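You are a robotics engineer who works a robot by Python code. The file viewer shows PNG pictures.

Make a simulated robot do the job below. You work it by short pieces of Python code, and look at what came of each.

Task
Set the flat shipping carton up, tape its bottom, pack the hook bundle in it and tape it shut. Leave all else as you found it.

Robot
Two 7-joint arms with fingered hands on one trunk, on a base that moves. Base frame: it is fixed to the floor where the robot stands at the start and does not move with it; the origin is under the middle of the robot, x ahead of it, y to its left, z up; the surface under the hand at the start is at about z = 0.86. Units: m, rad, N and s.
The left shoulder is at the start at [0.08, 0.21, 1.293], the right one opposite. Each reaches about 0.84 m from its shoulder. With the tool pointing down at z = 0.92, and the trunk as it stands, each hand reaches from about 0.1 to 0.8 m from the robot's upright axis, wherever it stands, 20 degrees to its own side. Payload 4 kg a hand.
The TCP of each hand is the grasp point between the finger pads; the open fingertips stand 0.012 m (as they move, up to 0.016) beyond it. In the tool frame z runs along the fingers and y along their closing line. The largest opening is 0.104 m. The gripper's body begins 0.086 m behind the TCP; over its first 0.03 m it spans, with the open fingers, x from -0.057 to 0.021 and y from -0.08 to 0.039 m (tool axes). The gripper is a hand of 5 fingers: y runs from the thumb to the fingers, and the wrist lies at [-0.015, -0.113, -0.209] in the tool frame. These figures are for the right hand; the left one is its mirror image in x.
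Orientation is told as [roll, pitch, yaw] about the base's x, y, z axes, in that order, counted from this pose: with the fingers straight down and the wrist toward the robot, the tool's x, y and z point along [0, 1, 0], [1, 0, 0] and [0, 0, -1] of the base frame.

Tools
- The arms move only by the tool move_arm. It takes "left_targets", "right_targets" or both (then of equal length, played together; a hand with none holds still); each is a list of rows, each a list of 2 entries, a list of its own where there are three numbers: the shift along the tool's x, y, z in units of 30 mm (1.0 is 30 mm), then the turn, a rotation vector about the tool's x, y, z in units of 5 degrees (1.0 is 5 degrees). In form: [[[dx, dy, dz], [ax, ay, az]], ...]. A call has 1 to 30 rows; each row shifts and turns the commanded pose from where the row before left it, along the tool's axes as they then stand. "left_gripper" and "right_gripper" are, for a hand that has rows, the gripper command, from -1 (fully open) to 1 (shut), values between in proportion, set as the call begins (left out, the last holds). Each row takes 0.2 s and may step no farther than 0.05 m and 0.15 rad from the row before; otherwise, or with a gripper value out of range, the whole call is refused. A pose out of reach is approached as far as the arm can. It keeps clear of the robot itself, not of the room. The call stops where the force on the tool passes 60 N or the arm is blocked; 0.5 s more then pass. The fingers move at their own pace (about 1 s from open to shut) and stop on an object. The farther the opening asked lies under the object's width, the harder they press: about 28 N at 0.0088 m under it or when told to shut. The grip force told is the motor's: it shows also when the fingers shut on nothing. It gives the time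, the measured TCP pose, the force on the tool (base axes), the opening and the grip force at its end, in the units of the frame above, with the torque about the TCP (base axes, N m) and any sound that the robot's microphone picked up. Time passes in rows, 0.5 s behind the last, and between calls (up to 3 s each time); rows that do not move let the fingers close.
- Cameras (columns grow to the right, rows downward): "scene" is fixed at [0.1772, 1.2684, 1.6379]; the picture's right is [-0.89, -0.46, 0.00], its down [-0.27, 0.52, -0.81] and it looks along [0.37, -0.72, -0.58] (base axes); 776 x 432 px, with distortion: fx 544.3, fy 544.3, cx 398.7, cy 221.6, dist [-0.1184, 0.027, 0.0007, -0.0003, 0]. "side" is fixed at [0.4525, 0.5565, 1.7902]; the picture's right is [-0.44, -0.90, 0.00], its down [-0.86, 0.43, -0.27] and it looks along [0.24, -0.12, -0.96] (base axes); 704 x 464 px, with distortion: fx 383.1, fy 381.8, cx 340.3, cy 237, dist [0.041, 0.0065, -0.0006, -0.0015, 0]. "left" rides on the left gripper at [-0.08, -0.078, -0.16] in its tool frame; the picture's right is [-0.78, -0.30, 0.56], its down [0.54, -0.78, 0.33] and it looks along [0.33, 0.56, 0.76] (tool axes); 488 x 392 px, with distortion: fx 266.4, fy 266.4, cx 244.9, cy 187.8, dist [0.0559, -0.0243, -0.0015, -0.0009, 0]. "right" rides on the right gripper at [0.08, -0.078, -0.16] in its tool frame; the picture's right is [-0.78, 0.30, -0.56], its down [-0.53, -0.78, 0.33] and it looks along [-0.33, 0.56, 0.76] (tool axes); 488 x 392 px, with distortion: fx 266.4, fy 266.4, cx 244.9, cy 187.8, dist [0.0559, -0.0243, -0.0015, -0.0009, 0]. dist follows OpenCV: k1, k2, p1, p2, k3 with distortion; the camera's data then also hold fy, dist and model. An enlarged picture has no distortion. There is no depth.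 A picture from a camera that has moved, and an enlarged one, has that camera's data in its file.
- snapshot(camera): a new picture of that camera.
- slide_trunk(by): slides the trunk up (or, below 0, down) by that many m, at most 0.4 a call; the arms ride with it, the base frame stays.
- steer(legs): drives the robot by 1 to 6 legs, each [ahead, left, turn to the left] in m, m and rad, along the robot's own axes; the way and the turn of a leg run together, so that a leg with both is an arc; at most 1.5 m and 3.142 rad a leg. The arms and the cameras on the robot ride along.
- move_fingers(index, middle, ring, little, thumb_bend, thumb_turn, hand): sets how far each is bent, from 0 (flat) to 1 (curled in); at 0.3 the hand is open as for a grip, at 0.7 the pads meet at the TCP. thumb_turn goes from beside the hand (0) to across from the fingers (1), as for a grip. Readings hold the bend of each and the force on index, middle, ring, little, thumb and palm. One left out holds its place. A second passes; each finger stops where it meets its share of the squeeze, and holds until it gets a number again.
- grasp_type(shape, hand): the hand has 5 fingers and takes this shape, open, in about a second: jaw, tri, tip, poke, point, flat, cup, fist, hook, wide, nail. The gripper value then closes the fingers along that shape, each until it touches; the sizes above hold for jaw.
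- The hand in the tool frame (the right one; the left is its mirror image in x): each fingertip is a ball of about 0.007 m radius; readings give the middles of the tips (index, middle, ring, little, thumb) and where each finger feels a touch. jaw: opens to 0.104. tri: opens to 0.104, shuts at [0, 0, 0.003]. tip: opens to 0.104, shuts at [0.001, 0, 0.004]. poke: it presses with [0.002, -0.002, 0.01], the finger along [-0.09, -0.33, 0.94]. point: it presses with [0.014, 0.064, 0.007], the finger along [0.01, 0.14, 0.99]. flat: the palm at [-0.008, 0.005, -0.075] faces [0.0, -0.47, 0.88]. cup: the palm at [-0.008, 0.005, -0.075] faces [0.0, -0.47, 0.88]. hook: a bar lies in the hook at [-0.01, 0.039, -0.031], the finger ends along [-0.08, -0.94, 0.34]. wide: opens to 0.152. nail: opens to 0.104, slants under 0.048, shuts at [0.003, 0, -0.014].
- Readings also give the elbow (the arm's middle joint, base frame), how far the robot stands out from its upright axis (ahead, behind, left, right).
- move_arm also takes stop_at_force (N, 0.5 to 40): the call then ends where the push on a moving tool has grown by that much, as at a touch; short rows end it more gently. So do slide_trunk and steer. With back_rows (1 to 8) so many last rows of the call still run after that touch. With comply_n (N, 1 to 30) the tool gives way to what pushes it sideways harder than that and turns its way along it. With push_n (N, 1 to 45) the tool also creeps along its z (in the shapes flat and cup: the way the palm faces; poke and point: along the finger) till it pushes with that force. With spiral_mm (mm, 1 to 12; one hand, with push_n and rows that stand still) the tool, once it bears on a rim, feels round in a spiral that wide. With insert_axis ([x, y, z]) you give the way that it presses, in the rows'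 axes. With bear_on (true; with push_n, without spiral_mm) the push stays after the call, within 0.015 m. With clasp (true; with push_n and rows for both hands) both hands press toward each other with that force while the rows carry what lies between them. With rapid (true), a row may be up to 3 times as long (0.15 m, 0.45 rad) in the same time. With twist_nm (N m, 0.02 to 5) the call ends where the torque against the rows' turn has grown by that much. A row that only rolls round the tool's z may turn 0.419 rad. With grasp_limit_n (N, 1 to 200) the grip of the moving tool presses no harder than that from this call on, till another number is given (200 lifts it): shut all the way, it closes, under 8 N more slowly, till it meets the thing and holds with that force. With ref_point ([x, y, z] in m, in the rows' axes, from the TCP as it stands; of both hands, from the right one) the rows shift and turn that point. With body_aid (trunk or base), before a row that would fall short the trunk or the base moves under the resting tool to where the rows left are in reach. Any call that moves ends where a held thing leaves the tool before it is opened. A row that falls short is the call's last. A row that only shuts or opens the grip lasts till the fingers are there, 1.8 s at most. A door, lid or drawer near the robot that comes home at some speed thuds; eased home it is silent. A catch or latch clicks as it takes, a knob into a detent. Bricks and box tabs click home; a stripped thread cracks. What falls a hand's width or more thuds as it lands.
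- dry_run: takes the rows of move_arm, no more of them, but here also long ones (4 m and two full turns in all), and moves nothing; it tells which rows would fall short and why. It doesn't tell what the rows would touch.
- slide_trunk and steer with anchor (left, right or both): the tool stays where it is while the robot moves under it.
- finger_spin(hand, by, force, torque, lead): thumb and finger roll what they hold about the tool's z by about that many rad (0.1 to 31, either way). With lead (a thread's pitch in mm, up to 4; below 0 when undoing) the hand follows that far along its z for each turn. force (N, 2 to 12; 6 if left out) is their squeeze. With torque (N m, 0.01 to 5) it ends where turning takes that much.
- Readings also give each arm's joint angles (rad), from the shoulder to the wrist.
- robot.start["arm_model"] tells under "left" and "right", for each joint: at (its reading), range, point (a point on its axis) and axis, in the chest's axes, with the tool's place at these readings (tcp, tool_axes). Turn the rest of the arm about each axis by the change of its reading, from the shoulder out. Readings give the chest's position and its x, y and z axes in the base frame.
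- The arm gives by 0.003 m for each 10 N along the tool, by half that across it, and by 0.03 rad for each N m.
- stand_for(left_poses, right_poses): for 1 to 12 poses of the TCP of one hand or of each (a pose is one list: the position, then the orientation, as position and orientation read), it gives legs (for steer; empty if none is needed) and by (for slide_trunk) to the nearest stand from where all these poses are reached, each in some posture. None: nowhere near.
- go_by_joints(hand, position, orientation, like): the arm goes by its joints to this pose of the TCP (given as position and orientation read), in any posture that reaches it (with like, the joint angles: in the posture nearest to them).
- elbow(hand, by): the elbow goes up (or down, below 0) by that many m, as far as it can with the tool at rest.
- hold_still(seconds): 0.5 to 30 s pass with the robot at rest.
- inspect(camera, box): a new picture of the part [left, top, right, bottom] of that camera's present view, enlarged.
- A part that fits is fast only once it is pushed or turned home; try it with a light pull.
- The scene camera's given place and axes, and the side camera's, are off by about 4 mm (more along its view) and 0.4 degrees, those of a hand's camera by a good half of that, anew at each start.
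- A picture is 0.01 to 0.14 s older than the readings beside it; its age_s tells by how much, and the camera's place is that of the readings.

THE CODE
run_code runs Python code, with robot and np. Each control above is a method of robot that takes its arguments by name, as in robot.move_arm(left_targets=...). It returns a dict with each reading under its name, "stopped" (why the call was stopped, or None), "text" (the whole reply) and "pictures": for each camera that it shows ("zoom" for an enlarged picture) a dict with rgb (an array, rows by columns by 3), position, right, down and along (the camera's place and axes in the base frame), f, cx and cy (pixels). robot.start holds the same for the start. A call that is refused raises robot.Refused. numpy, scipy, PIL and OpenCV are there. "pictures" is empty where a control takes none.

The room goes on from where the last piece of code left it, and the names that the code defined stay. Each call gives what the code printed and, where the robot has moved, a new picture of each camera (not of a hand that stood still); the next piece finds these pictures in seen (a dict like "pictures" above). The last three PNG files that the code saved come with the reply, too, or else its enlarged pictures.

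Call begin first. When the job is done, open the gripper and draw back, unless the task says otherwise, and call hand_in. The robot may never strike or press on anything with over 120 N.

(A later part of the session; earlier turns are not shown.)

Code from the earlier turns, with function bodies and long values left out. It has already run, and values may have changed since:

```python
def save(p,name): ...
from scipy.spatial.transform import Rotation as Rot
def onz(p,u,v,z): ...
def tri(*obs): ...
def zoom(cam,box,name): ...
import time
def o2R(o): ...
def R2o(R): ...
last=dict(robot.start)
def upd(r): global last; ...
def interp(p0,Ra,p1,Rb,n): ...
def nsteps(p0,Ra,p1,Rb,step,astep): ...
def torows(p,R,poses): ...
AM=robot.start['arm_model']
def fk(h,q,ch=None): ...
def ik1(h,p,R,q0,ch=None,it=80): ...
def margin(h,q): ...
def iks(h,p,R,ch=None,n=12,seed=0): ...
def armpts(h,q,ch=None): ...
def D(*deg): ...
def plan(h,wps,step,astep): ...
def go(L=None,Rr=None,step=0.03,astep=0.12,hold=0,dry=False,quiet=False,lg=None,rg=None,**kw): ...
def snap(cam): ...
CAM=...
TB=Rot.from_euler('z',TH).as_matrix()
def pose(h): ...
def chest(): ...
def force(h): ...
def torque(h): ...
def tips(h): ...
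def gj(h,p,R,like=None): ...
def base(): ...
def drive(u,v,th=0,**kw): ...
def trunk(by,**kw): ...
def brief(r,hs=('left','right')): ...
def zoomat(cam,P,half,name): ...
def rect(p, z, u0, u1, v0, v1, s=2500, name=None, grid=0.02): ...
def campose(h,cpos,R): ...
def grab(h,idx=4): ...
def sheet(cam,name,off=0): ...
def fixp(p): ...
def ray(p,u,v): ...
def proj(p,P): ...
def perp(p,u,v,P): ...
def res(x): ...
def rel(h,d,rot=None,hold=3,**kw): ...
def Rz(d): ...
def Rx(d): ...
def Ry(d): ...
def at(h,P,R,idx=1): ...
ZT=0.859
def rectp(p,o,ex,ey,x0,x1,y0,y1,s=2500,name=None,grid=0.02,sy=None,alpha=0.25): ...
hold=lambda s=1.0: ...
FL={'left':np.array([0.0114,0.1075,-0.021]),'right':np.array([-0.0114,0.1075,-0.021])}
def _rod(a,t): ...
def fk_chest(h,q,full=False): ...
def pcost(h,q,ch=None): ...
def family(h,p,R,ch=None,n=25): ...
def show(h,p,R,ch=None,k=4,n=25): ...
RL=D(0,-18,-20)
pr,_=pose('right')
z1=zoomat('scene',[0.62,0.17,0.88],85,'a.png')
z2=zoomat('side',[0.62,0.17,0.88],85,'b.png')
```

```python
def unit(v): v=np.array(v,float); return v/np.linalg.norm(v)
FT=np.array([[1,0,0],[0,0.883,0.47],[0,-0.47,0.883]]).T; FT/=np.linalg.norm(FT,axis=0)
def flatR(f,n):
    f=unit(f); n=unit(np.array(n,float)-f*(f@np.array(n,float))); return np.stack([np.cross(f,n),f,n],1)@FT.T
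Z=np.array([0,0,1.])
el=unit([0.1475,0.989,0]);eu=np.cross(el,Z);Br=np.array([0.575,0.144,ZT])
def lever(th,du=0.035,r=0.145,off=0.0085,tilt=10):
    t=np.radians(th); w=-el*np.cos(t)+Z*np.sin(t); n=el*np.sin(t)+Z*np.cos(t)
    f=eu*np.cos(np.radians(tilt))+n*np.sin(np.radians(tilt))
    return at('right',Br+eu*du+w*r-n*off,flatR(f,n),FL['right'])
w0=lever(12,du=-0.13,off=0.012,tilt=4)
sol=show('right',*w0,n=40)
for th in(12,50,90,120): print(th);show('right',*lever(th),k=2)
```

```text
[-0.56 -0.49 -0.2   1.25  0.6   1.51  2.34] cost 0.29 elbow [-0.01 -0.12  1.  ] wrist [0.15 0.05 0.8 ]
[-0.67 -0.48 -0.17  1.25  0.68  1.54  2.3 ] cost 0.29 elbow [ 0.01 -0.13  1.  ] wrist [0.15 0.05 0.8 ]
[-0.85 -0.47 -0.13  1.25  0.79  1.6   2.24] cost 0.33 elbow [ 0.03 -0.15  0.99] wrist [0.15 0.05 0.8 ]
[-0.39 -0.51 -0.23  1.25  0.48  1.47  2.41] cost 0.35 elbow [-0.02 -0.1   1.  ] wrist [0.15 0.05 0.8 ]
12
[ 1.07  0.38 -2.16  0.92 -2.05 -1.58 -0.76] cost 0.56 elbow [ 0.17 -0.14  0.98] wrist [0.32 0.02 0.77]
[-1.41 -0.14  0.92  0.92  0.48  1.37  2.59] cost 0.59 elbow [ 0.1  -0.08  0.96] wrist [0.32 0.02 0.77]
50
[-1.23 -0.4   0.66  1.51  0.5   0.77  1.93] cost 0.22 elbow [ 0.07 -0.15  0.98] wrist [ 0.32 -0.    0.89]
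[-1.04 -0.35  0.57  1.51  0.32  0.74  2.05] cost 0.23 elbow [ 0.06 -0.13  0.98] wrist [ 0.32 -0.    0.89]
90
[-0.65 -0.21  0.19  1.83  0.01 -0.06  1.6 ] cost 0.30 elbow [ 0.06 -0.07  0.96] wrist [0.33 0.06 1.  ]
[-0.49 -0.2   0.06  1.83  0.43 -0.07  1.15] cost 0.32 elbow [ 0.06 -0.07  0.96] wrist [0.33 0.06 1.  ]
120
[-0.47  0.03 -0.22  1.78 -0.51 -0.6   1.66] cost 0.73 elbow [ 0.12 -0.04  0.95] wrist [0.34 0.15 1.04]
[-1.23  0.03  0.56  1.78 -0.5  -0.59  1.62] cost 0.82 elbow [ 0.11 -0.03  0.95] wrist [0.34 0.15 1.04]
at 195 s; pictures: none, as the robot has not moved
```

```python
upd(robot.grasp_type(shape='flat',hand='right'))
go(Rr=([0.36,-0.28,0.98],D(0,-25,0)),quiet=True);print(last['right_joint angles'])
w1=(w0[0]+np.array([0,-0.22,0.04]),w0[1]);print(w1[0])
sol=show('right',*w1,n=40,k=8)
```

```text
[1.738, 0.138, -0.33, 1.963, 1.115, -1.663, -1.019]
[ 0.3368 -0.1844  0.9814]
[-0.78 -0.84  0.43  1.36 -2.54 -1.42 -0.28] cost 0.73 elbow [-0.05 -0.19  1.07] wrist [ 0.15 -0.17  0.84]
[-0.9  -0.88  0.39  1.36  0.73  1.48  2.78] cost 1.20 elbow [-0.03 -0.21  1.08] wrist [ 0.15 -0.17  0.84]
[-1.24 -0.96  0.24  1.36  1.08  1.71  2.61] cost 1.30 elbow [ 0.04 -0.27  1.1 ] wrist [ 0.15 -0.17  0.84]
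[-1.24 -0.96  0.24  1.36  1.09  1.71  2.61] cost 1.31 elbow [ 0.04 -0.27  1.1 ] wrist [ 0.15 -0.17  0.84]
[-0.83 -0.85  0.41  1.36  0.66  1.45  2.83] cost 1.31 elbow [-0.04 -0.2   1.07] wrist [ 0.15 -0.17  0.84]
[-0.6  -0.77  0.48  1.36 -2.74 -1.35 -0.15] cost 1.35 elbow [-0.06 -0.15  1.05] wrist [ 0.15 -0.17  0.84]
[-1.43 -1.    0.14  1.36 -1.87 -1.86 -0.59] cost 1.66 elbow [ 0.09 -0.29  1.11] wrist [ 0.15 -0.17  0.84]
[-0.68 -0.8   0.46  1.36  0.49  1.38  2.93] cost 1.70 elbow [-0.06 -0.17  1.06] wrist [ 0.15 -0.17  0.84]
at 198 s; pictures: scene, right, side
```

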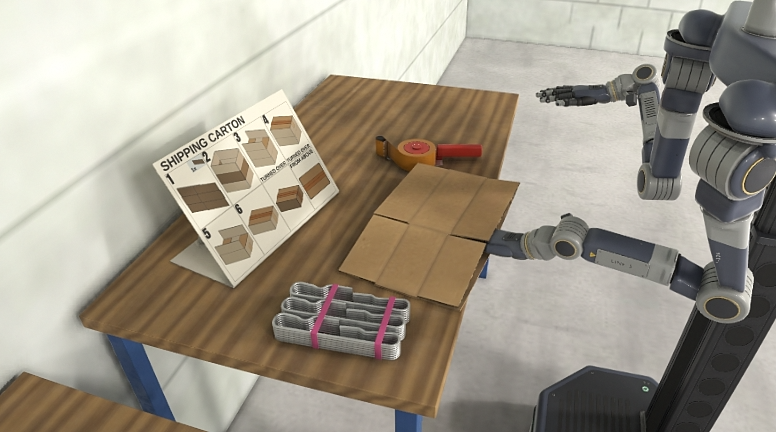

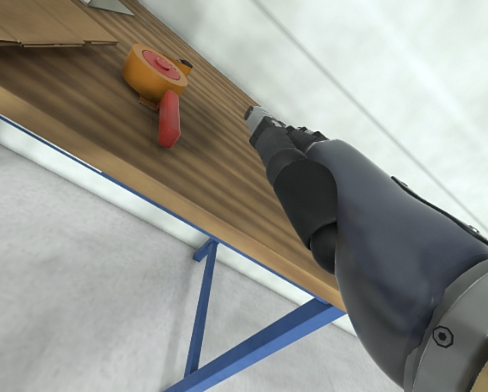

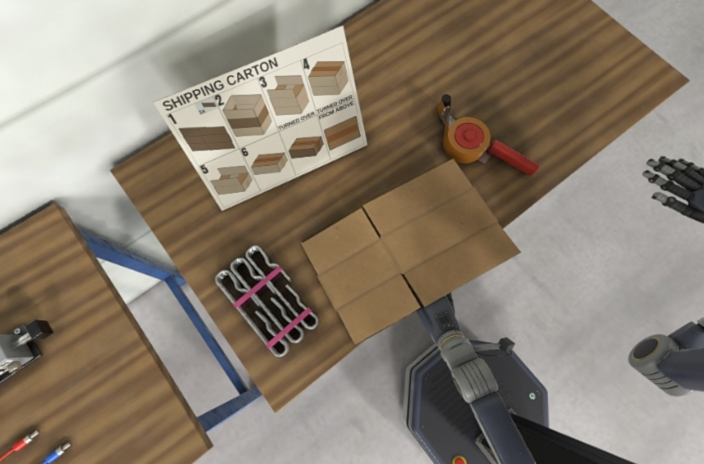

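```python
def jpath(h,q1,n=12,verbose=True):
    q0=np.array(last[h+'_joint angles']); out=[]
    for f in np.linspace(0,1,n):
        q=q0+(q1-q0)*f; p,R=fk(h,q); a=armpts(h,q); t=p+np.array(last[h+'_fingertips'][1])@R.T
        out.append((p,t,a[5],a[3],p+R@CAM[h][0]))
        if verbose: print('%.2f'%f,'tcp',p.round(2),'tip',t.round(2),'wrist',a[5].round(2),'elbow',a[3].round(2))
    return out
w1=lever(70,du=-0.14); w1=(w1[0]+np.array([0,-0.22,-0.04]),w1[1])
sol=show('right',*w1,n=40,k=5)
_=jpath('right',sol[0],8)
```

```text
[-0.2  -0.78  0.56  1.67 -0.56  1.14  2.69] cost 0.97 elbow [-0.09 -0.06  1.05] wrist [ 0.15 -0.17  0.91]
[-0.84 -1.06  0.41  1.67  0.29  1.06  2.04] cost 1.23 elbow [-0.06 -0.23  1.12] wrist [ 0.15 -0.17  0.91]
[ 0.03 -0.68  0.55  1.67  2.36 -1.25 -0.3 ] cost 1.32 elbow [-0.08 -0.01  1.03] wrist [ 0.15 -0.17  0.91]
[-0.97 -1.11  0.37  1.67  0.46  1.1   1.92] cost 1.44 elbow [-0.04 -0.25  1.14] wrist [ 0.15 -0.17  0.91]
[ 0.08 -0.67  0.54  1.67  2.33 -1.27 -0.28] cost 1.48 elbow [-0.07 -0.    1.03] wrist [ 0.15 -0.17  0.91]
0.00 tcp [ 0.36 -0.28  0.98] tip [ 0.44 -0.29  1.04] wrist [ 0.16 -0.3   1.12] elbow [ 0.12 -0.05  0.95]
0.14 tcp [ 0.4  -0.3   0.95] tip [ 0.47 -0.37  1.  ] wrist [ 0.21 -0.27  1.08] elbow [ 0.12 -0.01  0.95]
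0.29 tcp [ 0.42 -0.31  0.91] tip [ 0.44 -0.42  0.94] wrist [ 0.23 -0.24  1.03] elbow [0.1  0.02 0.96]
0.43 tcp [ 0.42 -0.32  0.89] tip [ 0.41 -0.42  0.91] wrist [ 0.24 -0.2   0.99] elbow [0.07 0.05 0.97]
0.57 tcp [ 0.42 -0.3   0.91] tip [ 0.39 -0.4   0.92] wrist [ 0.23 -0.16  0.96] elbow [0.02 0.05 0.98]
0.71 tcp [ 0.42 -0.24  0.94] tip [ 0.41 -0.35  0.95] wrist [ 0.21 -0.14  0.93] elbow [-0.03  0.03  1.  ]
0.86 tcp [ 0.4  -0.15  0.97] tip [ 0.44 -0.25  0.97] wrist [ 0.17 -0.15  0.91] elbow [-0.07 -0.01  1.03]
1.00 tcp [ 0.34 -0.05  0.98] tip [ 0.43 -0.11  0.95] wrist [ 0.15 -0.17  0.91] elbow [-0.09 -0.06  1.05]
at 198 s; pictures: none, as the robot has not moved
```

```python
w1=lever(20,du=-0.135,tilt=4); w1=(w1[0]+np.array([0,-0.06,0.0]),w1[1])
q,e=ik1('right',*w1,[-0.7,-0.5,0,1.4,0.5,1.3,2.2]);print(q,e)
o=jpath('right',q,10)
if max(x[1][0] for x in o)<0.5:
    gj('right',*w1,like=q)
    go(Rr=[lever(11,du=-0.12,off=0.012,tilt=2)],hold=1);print(tips('right'),last['right_joint angles'])
    f=snap('right');
```

```text
[-0.6806 -0.6594 -0.0009  1.4042  0.5709  1.4202  2.3216] 0.00011872810307648525
0.00 tcp [ 0.36 -0.28  0.98] tip [ 0.44 -0.29  1.04] wrist [ 0.16 -0.3   1.12] elbow [ 0.12 -0.05  0.95]
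0.11 tcp [ 0.44 -0.26  0.97] tip [ 0.51 -0.31  1.03] wrist [ 0.23 -0.28  1.08] elbow [ 0.12 -0.03  0.95]
0.22 tcp [ 0.5  -0.23  0.96] tip [ 0.56 -0.31  1.  ] wrist [ 0.28 -0.24  1.04] elbow [ 0.11 -0.    0.96]
0.33 tcp [ 0.54 -0.18  0.94] tip [ 0.58 -0.28  0.96] wrist [ 0.31 -0.18  1.  ] elbow [0.09 0.01 0.96]
0.44 tcp [ 0.56 -0.14  0.92] tip [ 0.58 -0.24  0.91] wrist [ 0.33 -0.12  0.96] elbow [0.06 0.02 0.97]
0.56 tcp [ 0.55 -0.1   0.9 ] tip [ 0.56 -0.2   0.87] wrist [ 0.31 -0.06  0.93] elbow [0.03 0.01 0.97]
0.67 tcp [ 0.52 -0.06  0.9 ] tip [ 0.54 -0.15  0.85] wrist [ 0.28 -0.02  0.89] elbow [-0.01 -0.01  0.98]
0.78 tcp [ 0.47 -0.03  0.91] tip [ 0.5  -0.11  0.85] wrist [0.24 0.01 0.87] elbow [-0.03 -0.05  1.  ]
0.89 tcp [ 0.4  -0.01  0.94] tip [ 0.46 -0.07  0.87] wrist [0.19 0.01 0.84] elbow [-0.04 -0.1   1.01]
1.00 tcp [ 0.33 -0.01  0.96] tip [ 0.42 -0.03  0.9 ] wrist [ 0.14 -0.02  0.82] elbow [-0.03 -0.15  1.03]
at 198 s; pictures: none, as the robot has not moved
```

```python
def staged(h,p1,R1,q1,n=5,dry=False,rv=None):
    p0,Ra=pose(h); q0=np.array(last[h+'_joint angles']); st=[]
    rv=Rot.from_matrix(R1@Ra.T).as_rotvec() if rv is None else rv
    qp=q0; dev=0
    for i in range(1,n+1):
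        f=i/n; p=p0+(np.array(p1)-p0)*f; R=Rot.from_rotvec(rv*f).as_matrix()@Ra
        q,e=ik1(h,p,R,qp+(q1-qp)/(n-i+1))
        pm,Rm=fk(h,(q+qp)/2); dev=max(dev,np.linalg.norm(pm-(fk(h,q)[0]+fk(h,qp)[0])/2))
        if dry: print(q.round(2),round(e,4),'elbow',armpts(h,q)[3].round(2),'tip',(p+R@last[h+'_fingertips'][1]).round(2))
        if e>2e-3: print('stage',i,'no ik'); return False
        st.append((p,R,q)); qp=q
    print('max dev',round(dev,3))
    if dry or dev>0.04: return False
    for p,R,q in st:
        r=upd(robot.go_by_joints(hand=h,position=list(map(float,TB@p)),orientation=list(map(float,R2o(TB@R))),like=[float(x) for x in q]))
        if r['stopped']: break
    brief(r,(h,)); print('  q',last[h+'_joint angles'],'elbow',(TB.T@last[h+'_elbow']).round(2)); return not r['stopped']
staged('right',*w1,q,n=6,dry=True)
```

```text
[ 1.54  0.12 -0.08  1.86  1.24 -1.81 -0.72] 0.0001 elbow [ 0.13 -0.04  0.95] tip [ 0.44 -0.27  1.03]
[ 1.3   0.03  0.19  1.75  1.39 -1.89 -0.45] 0.0001 elbow [ 0.13 -0.02  0.95] tip [ 0.43 -0.25  1.01]
[ 0.95 -0.13  0.48  1.65  1.6  -1.84 -0.23] 0.0003 elbow [0.1  0.02 0.96] tip [ 0.43 -0.21  0.98]
[ 0.44 -0.43  0.61  1.56  2.04 -1.54 -0.14] 0.0001 elbow [0.   0.04 0.99] tip [ 0.43 -0.16  0.95]
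[-1.03 -0.91  0.22  1.48  0.68  1.37  2.02] 0.0 elbow [-0.   -0.24  1.08] tip [ 0.42 -0.1   0.92]
[-0.68 -0.66 -0.    1.4   0.57  1.42  2.32] 0.0001 elbow [-0.03 -0.15  1.03] tip [ 0.42 -0.03  0.9 ]
max dev 0.241
at 198 s; pictures: none, as the robot has not moved
```

```python
def spheres(h,q,ch=None,extra=None):
    c,A=ch or chest(); P,T,pts,_=fk_chest(h,q,True); p=c+A@P; R=A@T; a=(A@pts.T).T+c
    S_=[(p+R@np.array(t),0.012) for t in last[h+'_fingertips']]
    S_+=[(p+R@np.array([0,0.02,-0.06]),0.05),(p+R@np.array([0,-0.04,-0.11]),0.05),(p+R@CAM[h][0],0.03),(a[6],0.05),(a[5],0.055)]
    S_+=[(a[5]+(a[3]-a[5])*f,0.05) for f in(0.33,0.66)]+[(a[3],0.065)]
    for e in (extra if extra is not None else HELD.get(h,[])): S_.append((p+R@e[0],e[1]))
    return np.array([s[0] for s in S_]),np.array([s[1] for s in S_])
HELD={}
OBST=[((0.525,-0.76,0.0),(1.30,0.66,0.93)),((0.90,0.03,0.8),(1.2,0.52,1.13)),((1.28,-2,0),(2,2,2))]
def boxd(P,lo,hi):
    d=np.maximum(np.array(lo)-P,P-np.array(hi)); return np.linalg.norm(np.maximum(d,0),axis=1)+np.minimum(d.max(1),0)
def clear(h,q,obst=(),other=None):
    P,r=spheres(h,q); c=min((boxd(P,*b)-r).min() for b in list(OBST)+list(obst))
    ch,A=chest(); Pl=(P-ch)@A
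    c=min(c,(boxd(Pl,(-0.22,-0.09,-1.2),(-0.02,0.09,0.0))-r).min(),(boxd(Pl,(-0.15,-0.15,0.0),(0.12,0.15,0.5))-r).min())
    if other is not None:
        c=min(c,(np.linalg.norm(P[:,None]-other[0][None],axis=2)-r[:,None]-other[1][None]).min())
    return c
def pathclear(h,qs,obst,other,thr=-9):
    c=9
    for a,b in zip(qs[:-1],qs[1:]):
        n=max(2,int(np.abs(b-a).max()/0.15))
        for f in np.linspace(0,1,n+1)[1:]:
            c=min(c,clear(h,a+(b-a)*f,obst,other))
            if c<thr: return c
    return c
def jplan(h,q1,obst=(),need=0.025,tries=300,seed=1):
    o='left' if h=='right' else 'right'; other=spheres(o,np.array(last[o+'_joint angles']))
    q0=np.array(last[h+'_joint angles']); q1=np.array(q1); rg=np.array(AM[h]['range'])
    need=min(need,clear(h,q0,obst,other)-0.003,clear(h,q1,obst,other)-0.003)
    if pathclear(h,[q0,q1],obst,other,need)>=need: return [q0,q1]
    rng=np.random.default_rng(seed); cand=[]
    for i in range(tries):
        v=np.clip((q0+q1)/2+rng.normal(0,0.2+0.8*i/tries,7),rg[:,0]+0.1,rg[:,1]-0.1); cand.append(v)
    cand.sort(key=lambda v:np.linalg.norm(v-q0)+np.linalg.norm(v-q1))
    for v in cand:
        if clear(h,v,obst,other)>need and pathclear(h,[q0,v,q1],obst,other,need)>=need: return [q0,v,q1]
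    return None
def jgo(h,p,R,q1,obst=(),seg=0.7,need=0.025):
    q1,e=ik1(h,p,R,q1); assert e<2e-3,e
    qs=jplan(h,q1,obst,need)
    if qs is None: print('no path'); return False
    for a,b in zip(qs[:-1],qs[1:]):
        n=int(np.ceil(np.abs(b-a).max()/seg))
        for i in range(1,n+1):
            q=a+(b-a)*i/n; pp,RR_=(np.array(p,float),R) if (b is qs[-1] and i==n) else fk(h,q)
            r=upd(robot.go_by_joints(hand=h,position=list(map(float,TB@pp)),orientation=list(map(float,R2o(TB@RR_))),like=[float(x) for x in q]))
            dq=np.abs(np.array(last[h+'_joint angles'])-q).max()
            if r['stopped'] or dq>0.6: print('jgo halted',r['stopped'],dq,q.round(2),last[h+'_joint angles']); return False
    brief(r,(h,)); print('  q',last[h+'_joint angles'],'elbow',(TB.T@last[h+'_elbow']).round(2)); return True
CART=[((0.45,-0.06,0.85),(0.82,0.43,0.925))]
t0=time.time(); w1=lever(20,du=-0.15,tilt=4); w1=(w1[0]+np.array([0,-0.08,0.0]),w1[1]); q,e=ik1('right',*w1,q)
qs=jplan('right',q,CART);print(qs,time.time()-t0)
for a,b in zip(qs[:-1],qs[1:]):
    for f in np.linspace(0,1,5):
        P,r=spheres('right',a+(b-a)*f);print(P[1].round(2),P[9].round(2),P[12].round(2),round(clear('right',a+(b-a)*f,CART),3))
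```

```text
[array([ 1.738,  0.138, -0.33 ,  1.963,  1.115, -1.663, -1.019]), array([-0.4535, -0.3061, -0.3521,  1.8687,  0.2261,  1.381 ,  0.6058]), array([-0.6881, -0.7127,  0.0153,  1.4057,  0.569 ,  1.458 ,  2.3593])] 0.5275924205780029
[ 0.44 -0.29  1.04] [ 0.16 -0.3   1.12] [ 0.12 -0.05  0.95] 0.102
[ 0.58 -0.28  1.08] [ 0.3  -0.22  1.09] [ 0.12 -0.02  0.95] 0.078
[ 0.62 -0.18  1.16] [ 0.36 -0.1   1.06] [ 0.09 -0.01  0.96] 0.051
[ 0.53 -0.03  1.23] [0.34 0.04 1.02] [ 0.05 -0.03  0.96] 0.057
[0.33 0.04 1.26] [0.25 0.13 1.  ] [ 0.03 -0.08  0.97] 0.077
[0.33 0.04 1.26] [0.25 0.13 1.  ] [ 0.03 -0.08  0.97] 0.077
[0.38 0.04 1.18] [0.22 0.11 0.94] [ 0.01 -0.1   0.99] 0.083
[0.41 0.02 1.08] [0.2  0.07 0.89] [-0.01 -0.12  1.  ] 0.08
[ 0.42 -0.01  0.99] [0.16 0.02 0.85] [-0.02 -0.14  1.02] 0.044
[ 0.41 -0.05  0.9 ] [ 0.13 -0.03  0.82] [-0.04 -0.16  1.04] 0.033
at 198 s; pictures: none, as the robot has not moved
```

```python
ok=jgo('right',*w1,q,CART)
if ok:
    go(Rr=[lever(11,du=-0.115,off=0.012,tilt=2)],hold=1);print(tips('right'),last['right_joint angles'])
    z1=zoomat('right',[0.47,0.0,0.89],70,'a.png')
```

```text
R p [ 0.319  -0.0279  0.9653] o [158.3  22.5 -17.4] F [ 0.2  0.5 -0.1] T [-0.04 -0.01  0.02] w 0.0 g 0.0 ff [0.0, 0.1, 0.0, 0.0, 0.0, 0.0]
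  q [-0.707, -0.716, 0.014, 1.405, 0.585, 1.47, 2.349] elbow [-0.03 -0.16  1.04]
R p [0.3536 0.0335 0.9407] o [167.8  25.4 -13.6] F [ 0.3 -0.4  0.3] T [-0.01 -0.01  0.03] w 0.0 g 0.0 ff [0.0, 0.1, 0.1, 0.0, 0.0, 0.0]
[[ 0.4245  0.0009  0.8851]
 [ 0.4393  0.0198  0.8763]
 [ 0.4319  0.0427  0.8714]
 [ 0.4107  0.0668  0.8661]
 [ 0.3764 -0.0223  0.8829]] [-0.628, -0.469, -0.162, 1.262, 0.672, 1.478, 2.33]
at 213 s; pictures: scene, right, side, a.png
```

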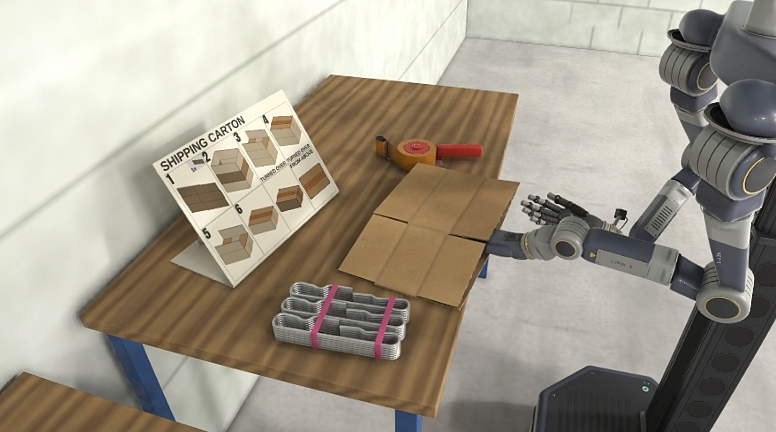

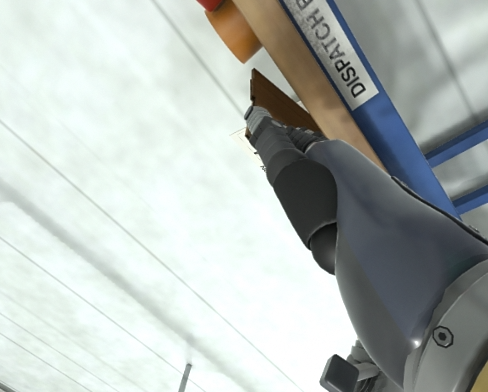

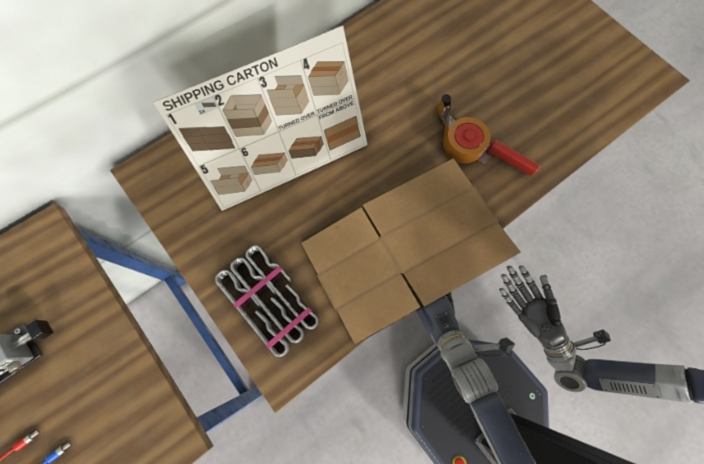

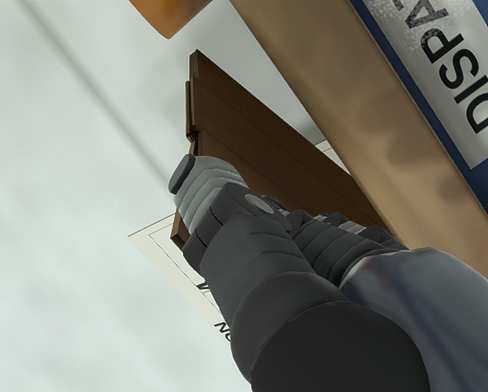

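```python
go(Rr=[lever(12,du=-0.012,off=0.012,tilt=2,r=0.152)],step=0.01,stop_at_force=4)
rel('left',[0,0,-0.003])
for th,du,tilt in[(16,-0.008,3),(20,0.0,5),(26,0.01,7),(34,0.02,8),(44,0.025,8)]:
    r=go(Rr=lever(th,du=du,tilt=tilt,r=0.152),step=0.005,astep=0.04,hold=3,quiet=True)
    print(th,r['stopped'],force('right').round(1),last['right_finger forces'],force('left').round(1),last['left_finger forces'],tips('left')[1])
    if np.linalg.norm(force('right'))>12: break
```

```text
R p [0.4556 0.0112 0.9444] o [167.1  25.5 -13.9] F [0.2 0.1 0.4] T [-0.01  0.02 -0.02] w 0.0 g 0.2 ff [0.1, 0.0, 0.0, 0.0, 0.0, 0.0]
L p [0.4921 0.2146 0.8147] o [  0.3 -18.2 -19.9] F [-0.8  0.2  7.5] T [-0.18 -0.75 -0.01] w 0.0957 g 0.0 ff [1.3, 7.3, 0.0, 0.3, 0.0, 1.0]
16 None [-0.1 -2.1 -0.7] [2.5, 2.0, 0.6, 0.0, 0.1, 0.0] [-0.3  0.5  9.1] [1.2, 8.4, 0.0, 0.0, 0.0, 0.9] [0.5847 0.192  0.8675]
20 None [ 0.3 -0.8 -1.2] [0.1, 1.4, 0.0, 0.1, 0.1, 0.1] [0.4 0.5 9.4] [0.8, 8.5, 0.1, 0.0, 0.1, 0.1] [0.5854 0.1925 0.8671]
26 None [-0.6 -0.2 -1.8] [0.1, 1.8, 0.1, 0.0, 0.1, 0.1] [-0.6  0.4  8.8] [1.1, 8.2, 0.1, 0.0, 0.0, 0.1] [0.5837 0.1924 0.8676]
34 None [-1.  -0.5 -2.4] [0.1, 2.1, 0.0, 0.0, 0.0, 0.1] [-0.2 -0.8  9.3] [1.2, 7.8, 0.0, 0.1, 0.0, 0.1] [0.5836 0.1925 0.8676]
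44 None [-1.1 -0.8 -2. ] [0.0, 2.1, 0.0, 0.1, 0.1, 0.1] [ 0.6 -0.   9.8] [0.5, 9.0, 0.1, 0.0, 0.0, 0.1] [0.5841 0.1919 0.8676]
at 228 s; pictures: scene, right, side
```

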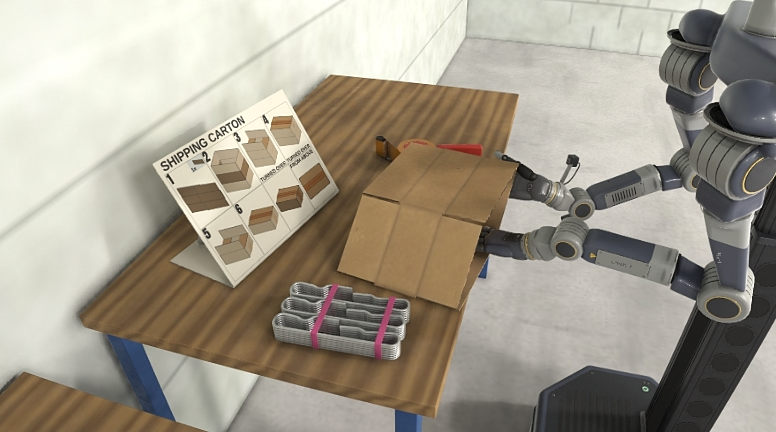

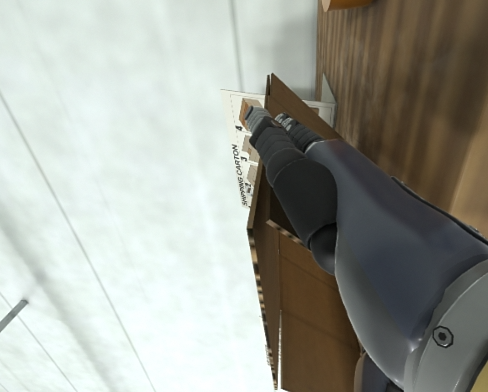

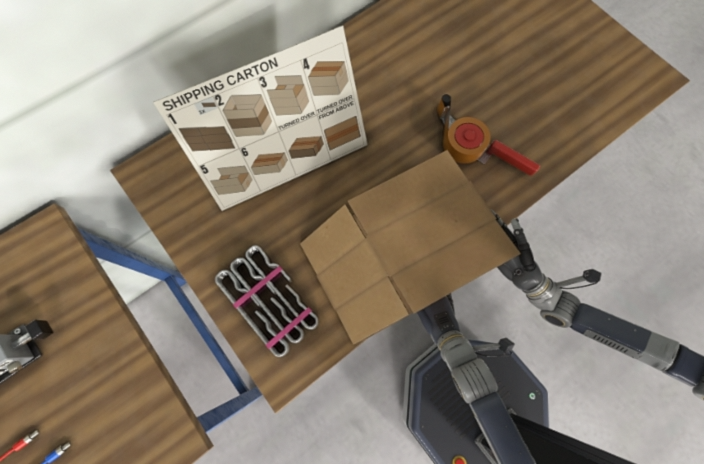

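```python
for th in[55,65,75,70,65,60,55,50,45]:
    r=go(Rr=lever(th,du=0.03,tilt=8,r=0.152),step=0.008,astep=0.06,hold=3,quiet=True)
    print(th,r['stopped'],force('right').round(1),last['right_finger forces'],force('left').round(1),last['left_finger forces'])
    if np.linalg.norm(force('right'))>12: break
    if th<75 and max(last['right_finger forces'])<0.25: break
print(last['right_joint angles'])
```

```text
55 None [-0.8 -1.5 -0.8] [0.9, 1.0, 0.0, 0.0, 0.0, 0.0] [0.5 0.7 9.9] [0.4, 8.5, 0.1, 0.1, 0.0, 0.1]
65 None [-1.1 -1.7 -0.8] [0.1, 1.6, 0.1, 0.0, 0.0, 0.1] [ 0.5 -0.1 11.2] [0.0, 9.8, 0.0, 0.0, 0.1, 0.1]
75 None [ 0.1 -1.7 -0.2] [0.1, 1.5, 0.1, 0.1, 0.1, 0.0] [ 0.5 -0.   9.6] [2.1, 7.6, 0.0, 0.1, 0.1, 0.0]
70 None [-0.2 -2.   0.7] [0.0, 1.3, 0.0, 0.0, 0.0, 0.0] [ 0.2 -1.6  9.3] [0.8, 8.3, 0.0, 0.1, 0.1, 0.0]
65 None [-0.9 -0.7 -1.2] [0.1, 1.3, 0.0, 0.0, 0.0, 0.1] [ 0.6 -0.4  8.6] [0.5, 8.6, 0.0, 0.1, 0.1, 0.0]
60 None [-0.6 -0.1  0.1] [0.1, 0.8, 0.1, 0.0, 0.0, 0.1] [0.3 0.1 9.4] [0.7, 8.4, 0.0, 0.0, 0.0, 0.0]
55 None [ 0.1 -0.2 -0.6] [0.0, 0.7, 0.0, 0.0, 0.0, 0.0] [-0.4 -0.   9.2] [0.7, 8.6, 0.0, 0.0, 0.0, 0.0]
50 None [ 0.3 -0.6  0.3] [0.1, 0.9, 0.0, 0.1, 0.0, 0.1] [0.5 0.1 9.3] [2.7, 7.0, 0.0, 0.0, 0.0, 0.0]
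45 None [ 0.1  0.7 -1.5] [0.2, 0.1, 0.0, 0.1, 0.0, 0.0] [0.5 0.1 9.8] [1.4, 8.2, 0.1, 0.0, 0.0, 0.0]
[-0.712, -0.33, 0.353, 1.504, 0.188, 0.775, 2.204]
at 242 s; pictures: scene, left, side
```

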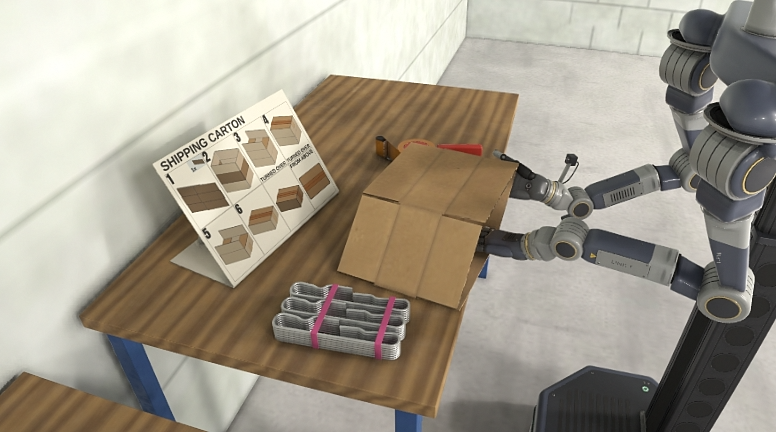

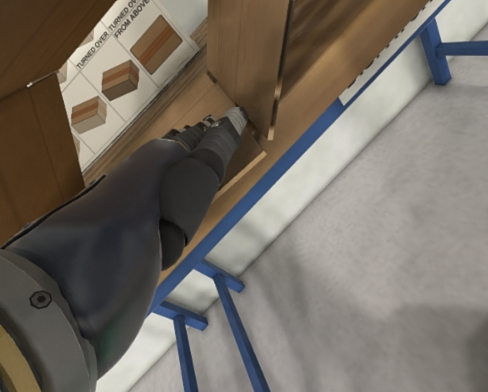

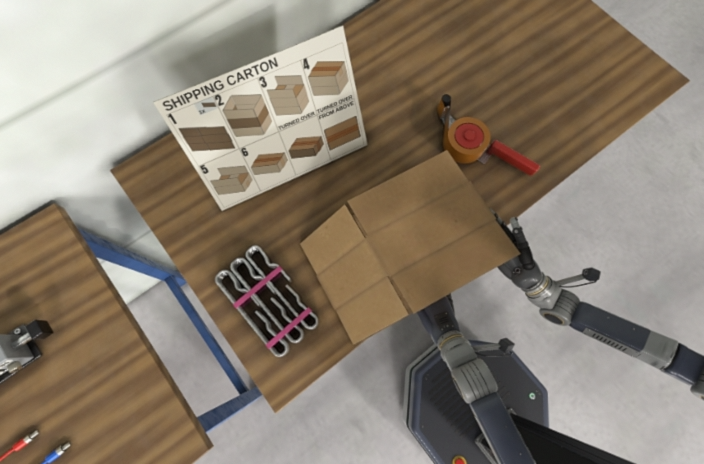

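```python
go(Rr=lever(40,du=0.03,tilt=8,r=0.152),quiet=True)
RL=D(0,-15,-22)
go(L=[at('left',[0.584,0.192,0.88],RL,FL['left']),at('left',[0.635,0.25,0.88],RL,FL['left'])],step=0.012,quiet=True)
go(L=at('left',[0.635,0.25,0.86],RL,FL['left']),step=0.003,stop_at_force=8);rel('left',[0,0,-0.002])
for th in[60,75,90,100,110]:
    r=go(Rr=lever(th,du=0.035,tilt=8,r=0.152),step=0.008,astep=0.06,hold=3,quiet=True)
    print(th,r['stopped'],force('right').round(1),last['right_finger forces'],force('left').round(1),last['left_finger forces'])
    if np.linalg.norm(force('right'))>8: break
print(last['right_joint angles'])
f=snap('left');save(f,'a.png')
go(Rr=[lever(90,du=0.035,tilt=8,r=0.152),lever(75,du=0.035,tilt=8,r=0.152)],step=0.01,hold=3)
z1=zoomat('scene',[0.62,0.25,0.95],100,'b.png');z2=zoomat('side',[0.62,0.25,0.95],100,'c.png')
```

```text
!! off left 0.0064 0.029
L p [0.5411 0.276  0.8171] o [  0.3 -16.4 -21.5] F [-2.1 -1.1  8.2] T [-0.2  -0.92 -0.13] w 0.0002 g 0.0 ff [1.1, 8.2, 0.0, 0.1, 0.1, 0.0]
  !! off left 0.0055 0.027
L p [0.5416 0.2753 0.8176] o [  0.2 -16.4 -21.5] F [-1.  -0.3 10.4] T [-0.24 -0.93 -0.11] w 0.0002 g 0.0 ff [4.2, 4.4, 2.1, 0.0, 0.0, 0.1]
60 None [-0.7 -1.2  0.1] [0.0, 0.5, 0.1, 0.0, 0.1, 0.1] [ 1.6 -2.5 12.4] [4.9, 5.7, 1.7, 0.0, 0.0, 0.0]
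75 None [ 0.  -0.9  0.5] [0.0, 1.0, 0.1, 0.1, 0.0, 0.0] [ 1.6 -0.3 12.2] [2.0, 8.4, 1.5, 0.0, 0.0, 0.1]
90 None [-0.2 -1.5 -0.5] [1.3, 0.0, 0.0, 0.0, 0.1, 0.0] [ 0.4 -1.3 11.2] [0.1, 10.0, 0.8, 0.0, 0.0, 0.1]
100 None [-0.3 -1.1  0.5] [1.1, 0.1, 0.0, 0.0, 0.0, 0.1] [ 1.  -1.6 12.1] [1.0, 10.6, 0.6, 0.1, 0.1, 0.0]
110 None [ 0.3 -2.8  1.1] [2.0, 0.0, 0.0, 0.1, 0.1, 0.0] [-0.  -1.5 12.2] [1.9, 10.0, 0.5, 0.0, 0.0, 0.0]
[0.037, -0.061, -0.661, 1.817, -0.564, -0.447, 1.798]
R p [0.5169 0.158  1.0277] o [103.8   5.1 -27.6] F [ 0.1 -1.  -0.8] T [-0.01  0.01 -0.01] w 0.0002 g 0.0 ff [0.0, 0.3, 0.0, 0.0, 0.0, 0.0]
at 263 s; pictures: scene, right, left, side, a.png, b.png, c.png
```

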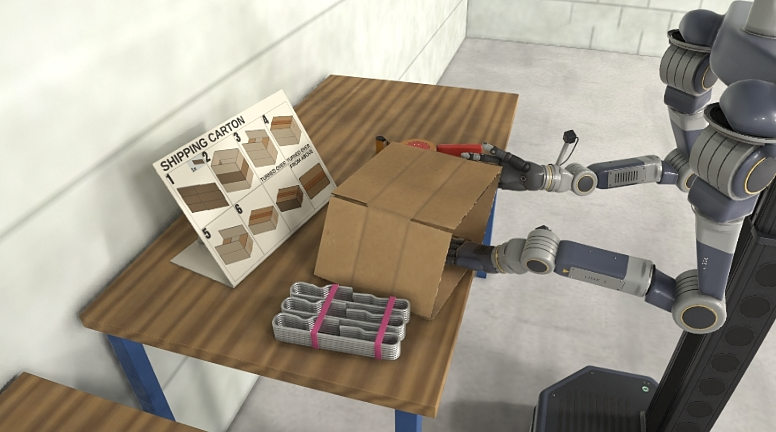

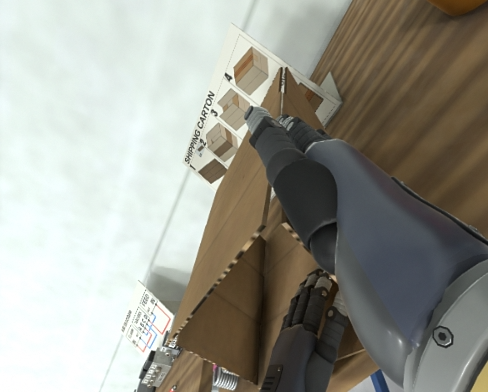

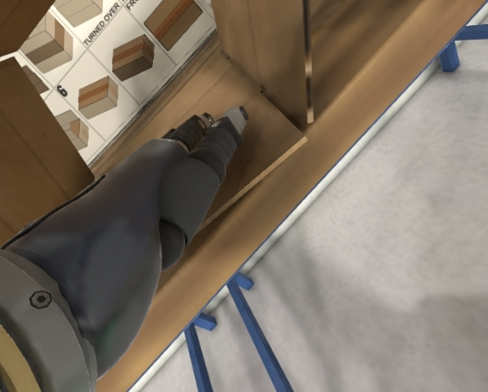

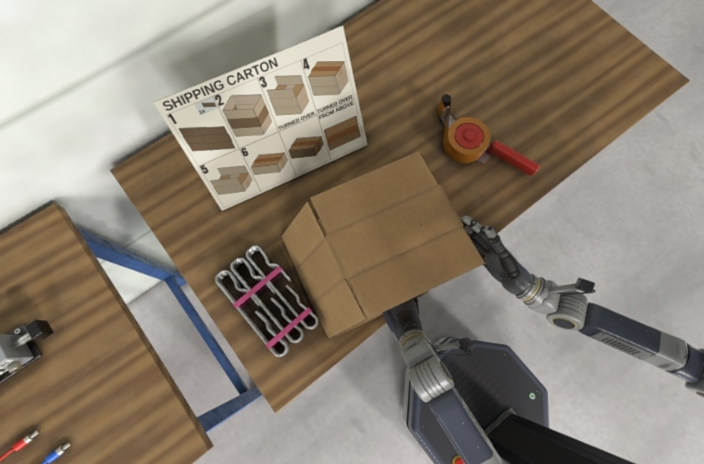

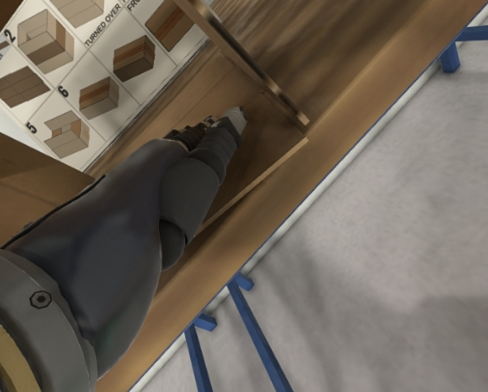

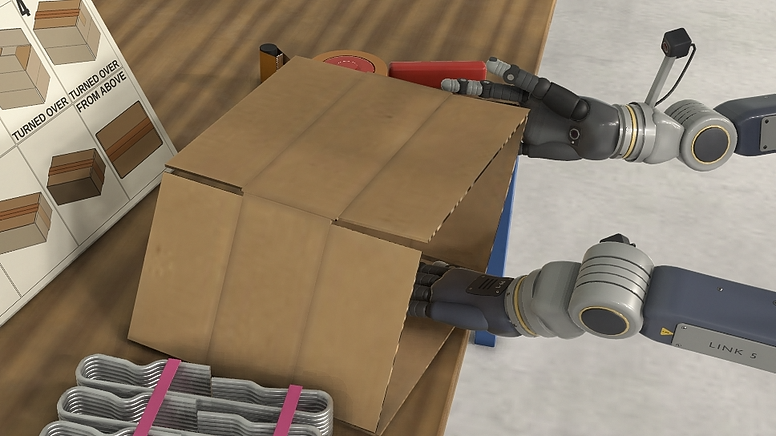

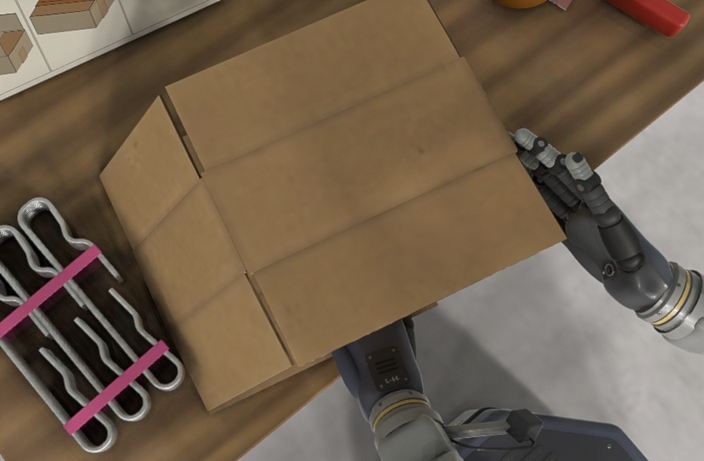

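```python
K={}
for k,a,b in [('Cw',(377,72),(464,57)),('Cr',(463,91),(517,153)),('Dw',(244,194),(201,178)),('Dr',(335,222),(247,273)),('Awo',(128,339),(100,177)),('Aro',(376,433),(208,411)),('CDflapC',(529,110),(564,239)),('CDflapD',(429,240),(295,366)),('Dwo',(165,166),(165,87))]:
    K[k],e=tri((z1,*a),(z2,*b));print(k,K[k],e)
print(onz(seen['left'],307,139,0.861))
print(tips('left'),tips('right'))
```

```text
Cw [0.6772 0.0776 1.0238] [0.0048, 0.0048]
Cr [0.576  0.1044 1.0292] [0.0051, 0.0051]
Dw [0.7388 0.3463 1.0204] [0.0003, 0.0003]
Dr [0.6439 0.3664 1.0204] [0.0007, 0.0007]
Awo [0.8446 0.4112 0.8661] [0.0001, 0.0001]
Aro [0.5751 0.4666 0.8647] [0.0004, 0.0004]
CDflapC [0.4969 0.1268 1.0305] [0.0002, 0.0002]
CDflapD [0.554  0.3839 1.0307] [0.0016, 0.0016]
Dwo [0.8305 0.3196 1.0192] [0.0004, 0.0004]
[0.5134 0.2084 0.861 ]
[[0.6169 0.2333 0.8702]
 [0.6354 0.2518 0.8689]
 [0.6348 0.2755 0.8709]
 [0.6197 0.3048 0.8761]
 [0.5652 0.2248 0.8794]] [[0.5899 0.0897 1.0246]
 [0.6014 0.0945 1.0025]
 [0.5937 0.1011 0.9815]
 [0.568  0.1063 0.9595]
 [0.5439 0.0823 1.0502]]
at 263 s; pictures: none, as the robot has not moved
```

```python
CMD={}
def cpose(h):
    if h in CMD and np.linalg.norm(CMD[h][0]-pose(h)[0])<0.03 and (np.linalg.norm(force(h))>2.0 or KEEP.get(h)): return CMD[h]
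    return pose(h)
KEEP={}
def go(L=None,Rr=None,step=0.03,astep=0.12,hold=0,dry=False,quiet=False,lg=None,rg=None,**kw):
    W={};ST={}
    for h,w in(('left',L),('right',Rr)):
        if w is None: continue
        p,R=ST[h]=cpose(h); segs=[]
        for q,Q in (w if isinstance(w,list) else [w]):
            q=p if q is None else np.array(q,float); Q=R if Q is None else Q
            segs.append((p,R,q,Q,nsteps(p,R,q,Q,step,astep))); p,R=q,Q
        W[h]=segs
    ns=[max(W[h][i][4] for h in W) for i in range(len(next(iter(W.values()))))]
    rows={}
    for h in W:
        ps=[]
        for s,n in zip(W[h],ns): ps+=interp(*s[:4],n)
        rows[h]=torows(*ST[h],ps)+[[[0,0,0],[0,0,0]]]*hold
    N=len(next(iter(rows.values())))
    if dry:
        if N>30: rows={h:torows(*ST[h],[(s[2],s[3]) for s in W[h]]) for h in W}
        r=robot.dry_run(**{h+'_targets':rows[h] for h in rows}); print([l for l in r['text'].split('\n') if 'fingertips' not in l]); return r
    for i in range(0,N,30):
        a={h+'_targets':rows[h][i:i+30] for h in rows}
        if lg is not None: a['left_gripper']=lg
        if rg is not None: a['right_gripper']=rg
        r=upd(robot.move_arm(**a,**kw))
        if r['stopped']: break
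    for h in W:
        CMD[h]=pose(h) if r['stopped'] else W[h][-1][2:4]
    if not quiet: brief(r,tuple(W))
    for h in W:
        e=np.linalg.norm(pose(h)[0]-W[h][-1][2]); ea=Rot.from_matrix(pose(h)[1].T@W[h][-1][3]).magnitude()
        if (e>0.006 or ea>0.05) and not r['stopped']: print('  !! off',h,round(e,4),round(ea,3))
    return r
def rel(h,d,rot=None,hold=3,**kw):
    p,R=cpose(h); w=(p+np.array(d,float),R if rot is None else Rot.from_rotvec(np.radians(rot)).as_matrix()@R)
    return go(**{('L' if h=='left' else 'Rr'):w},hold=hold,**kw)
rel('right',[-0.01,-0.13,0.0],quiet=True)
rel('left',[0,0,0.018],quiet=True,hold=1)
RL=D(0,-15,-33)
go(L=at('left',[0.665,0.24,0.878],RL,FL['left']),step=0.01,hold=1)
go(L=at('left',[0.665,0.14,0.878],RL,FL['left']),step=0.008,hold=1);print(tips('left'))
z1=zoomat('scene',[0.62,0.22,0.95],100,'b.png');z2=zoomat('side',[0.62,0.22,0.95],100,'c.png')
```

```text
!! off left 0.0077 0.029
L p [0.5735 0.2854 0.8221] o [ -0.6 -14.2 -32.8] F [-2.3  2.1  7.6] T [-0.33 -0.72  0.06] w 0.0 g 0.1 ff [0.4, 6.1, 0.8, 0.0, 0.0, 0.0]
  !! off left 0.0084 0.017
L p [0.575  0.1855 0.822 ] o [ -0.9 -14.3 -32.3] F [0.3 3.4 7.3] T [-0.41 -0.64  0.26] w 0.0 g 0.1 ff [0.2, 6.8, 0.5, 0.1, 0.0, 0.1]
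  !! off left 0.0081 0.022
[[0.6415 0.1292 0.8701]
 [0.6643 0.1412 0.8676]
 [0.6681 0.1655 0.8691]
 [0.6597 0.1974 0.8755]
 [0.5911 0.1293 0.8819]]
at 270 s; pictures: scene, right, left, side, b.png, c.png
```

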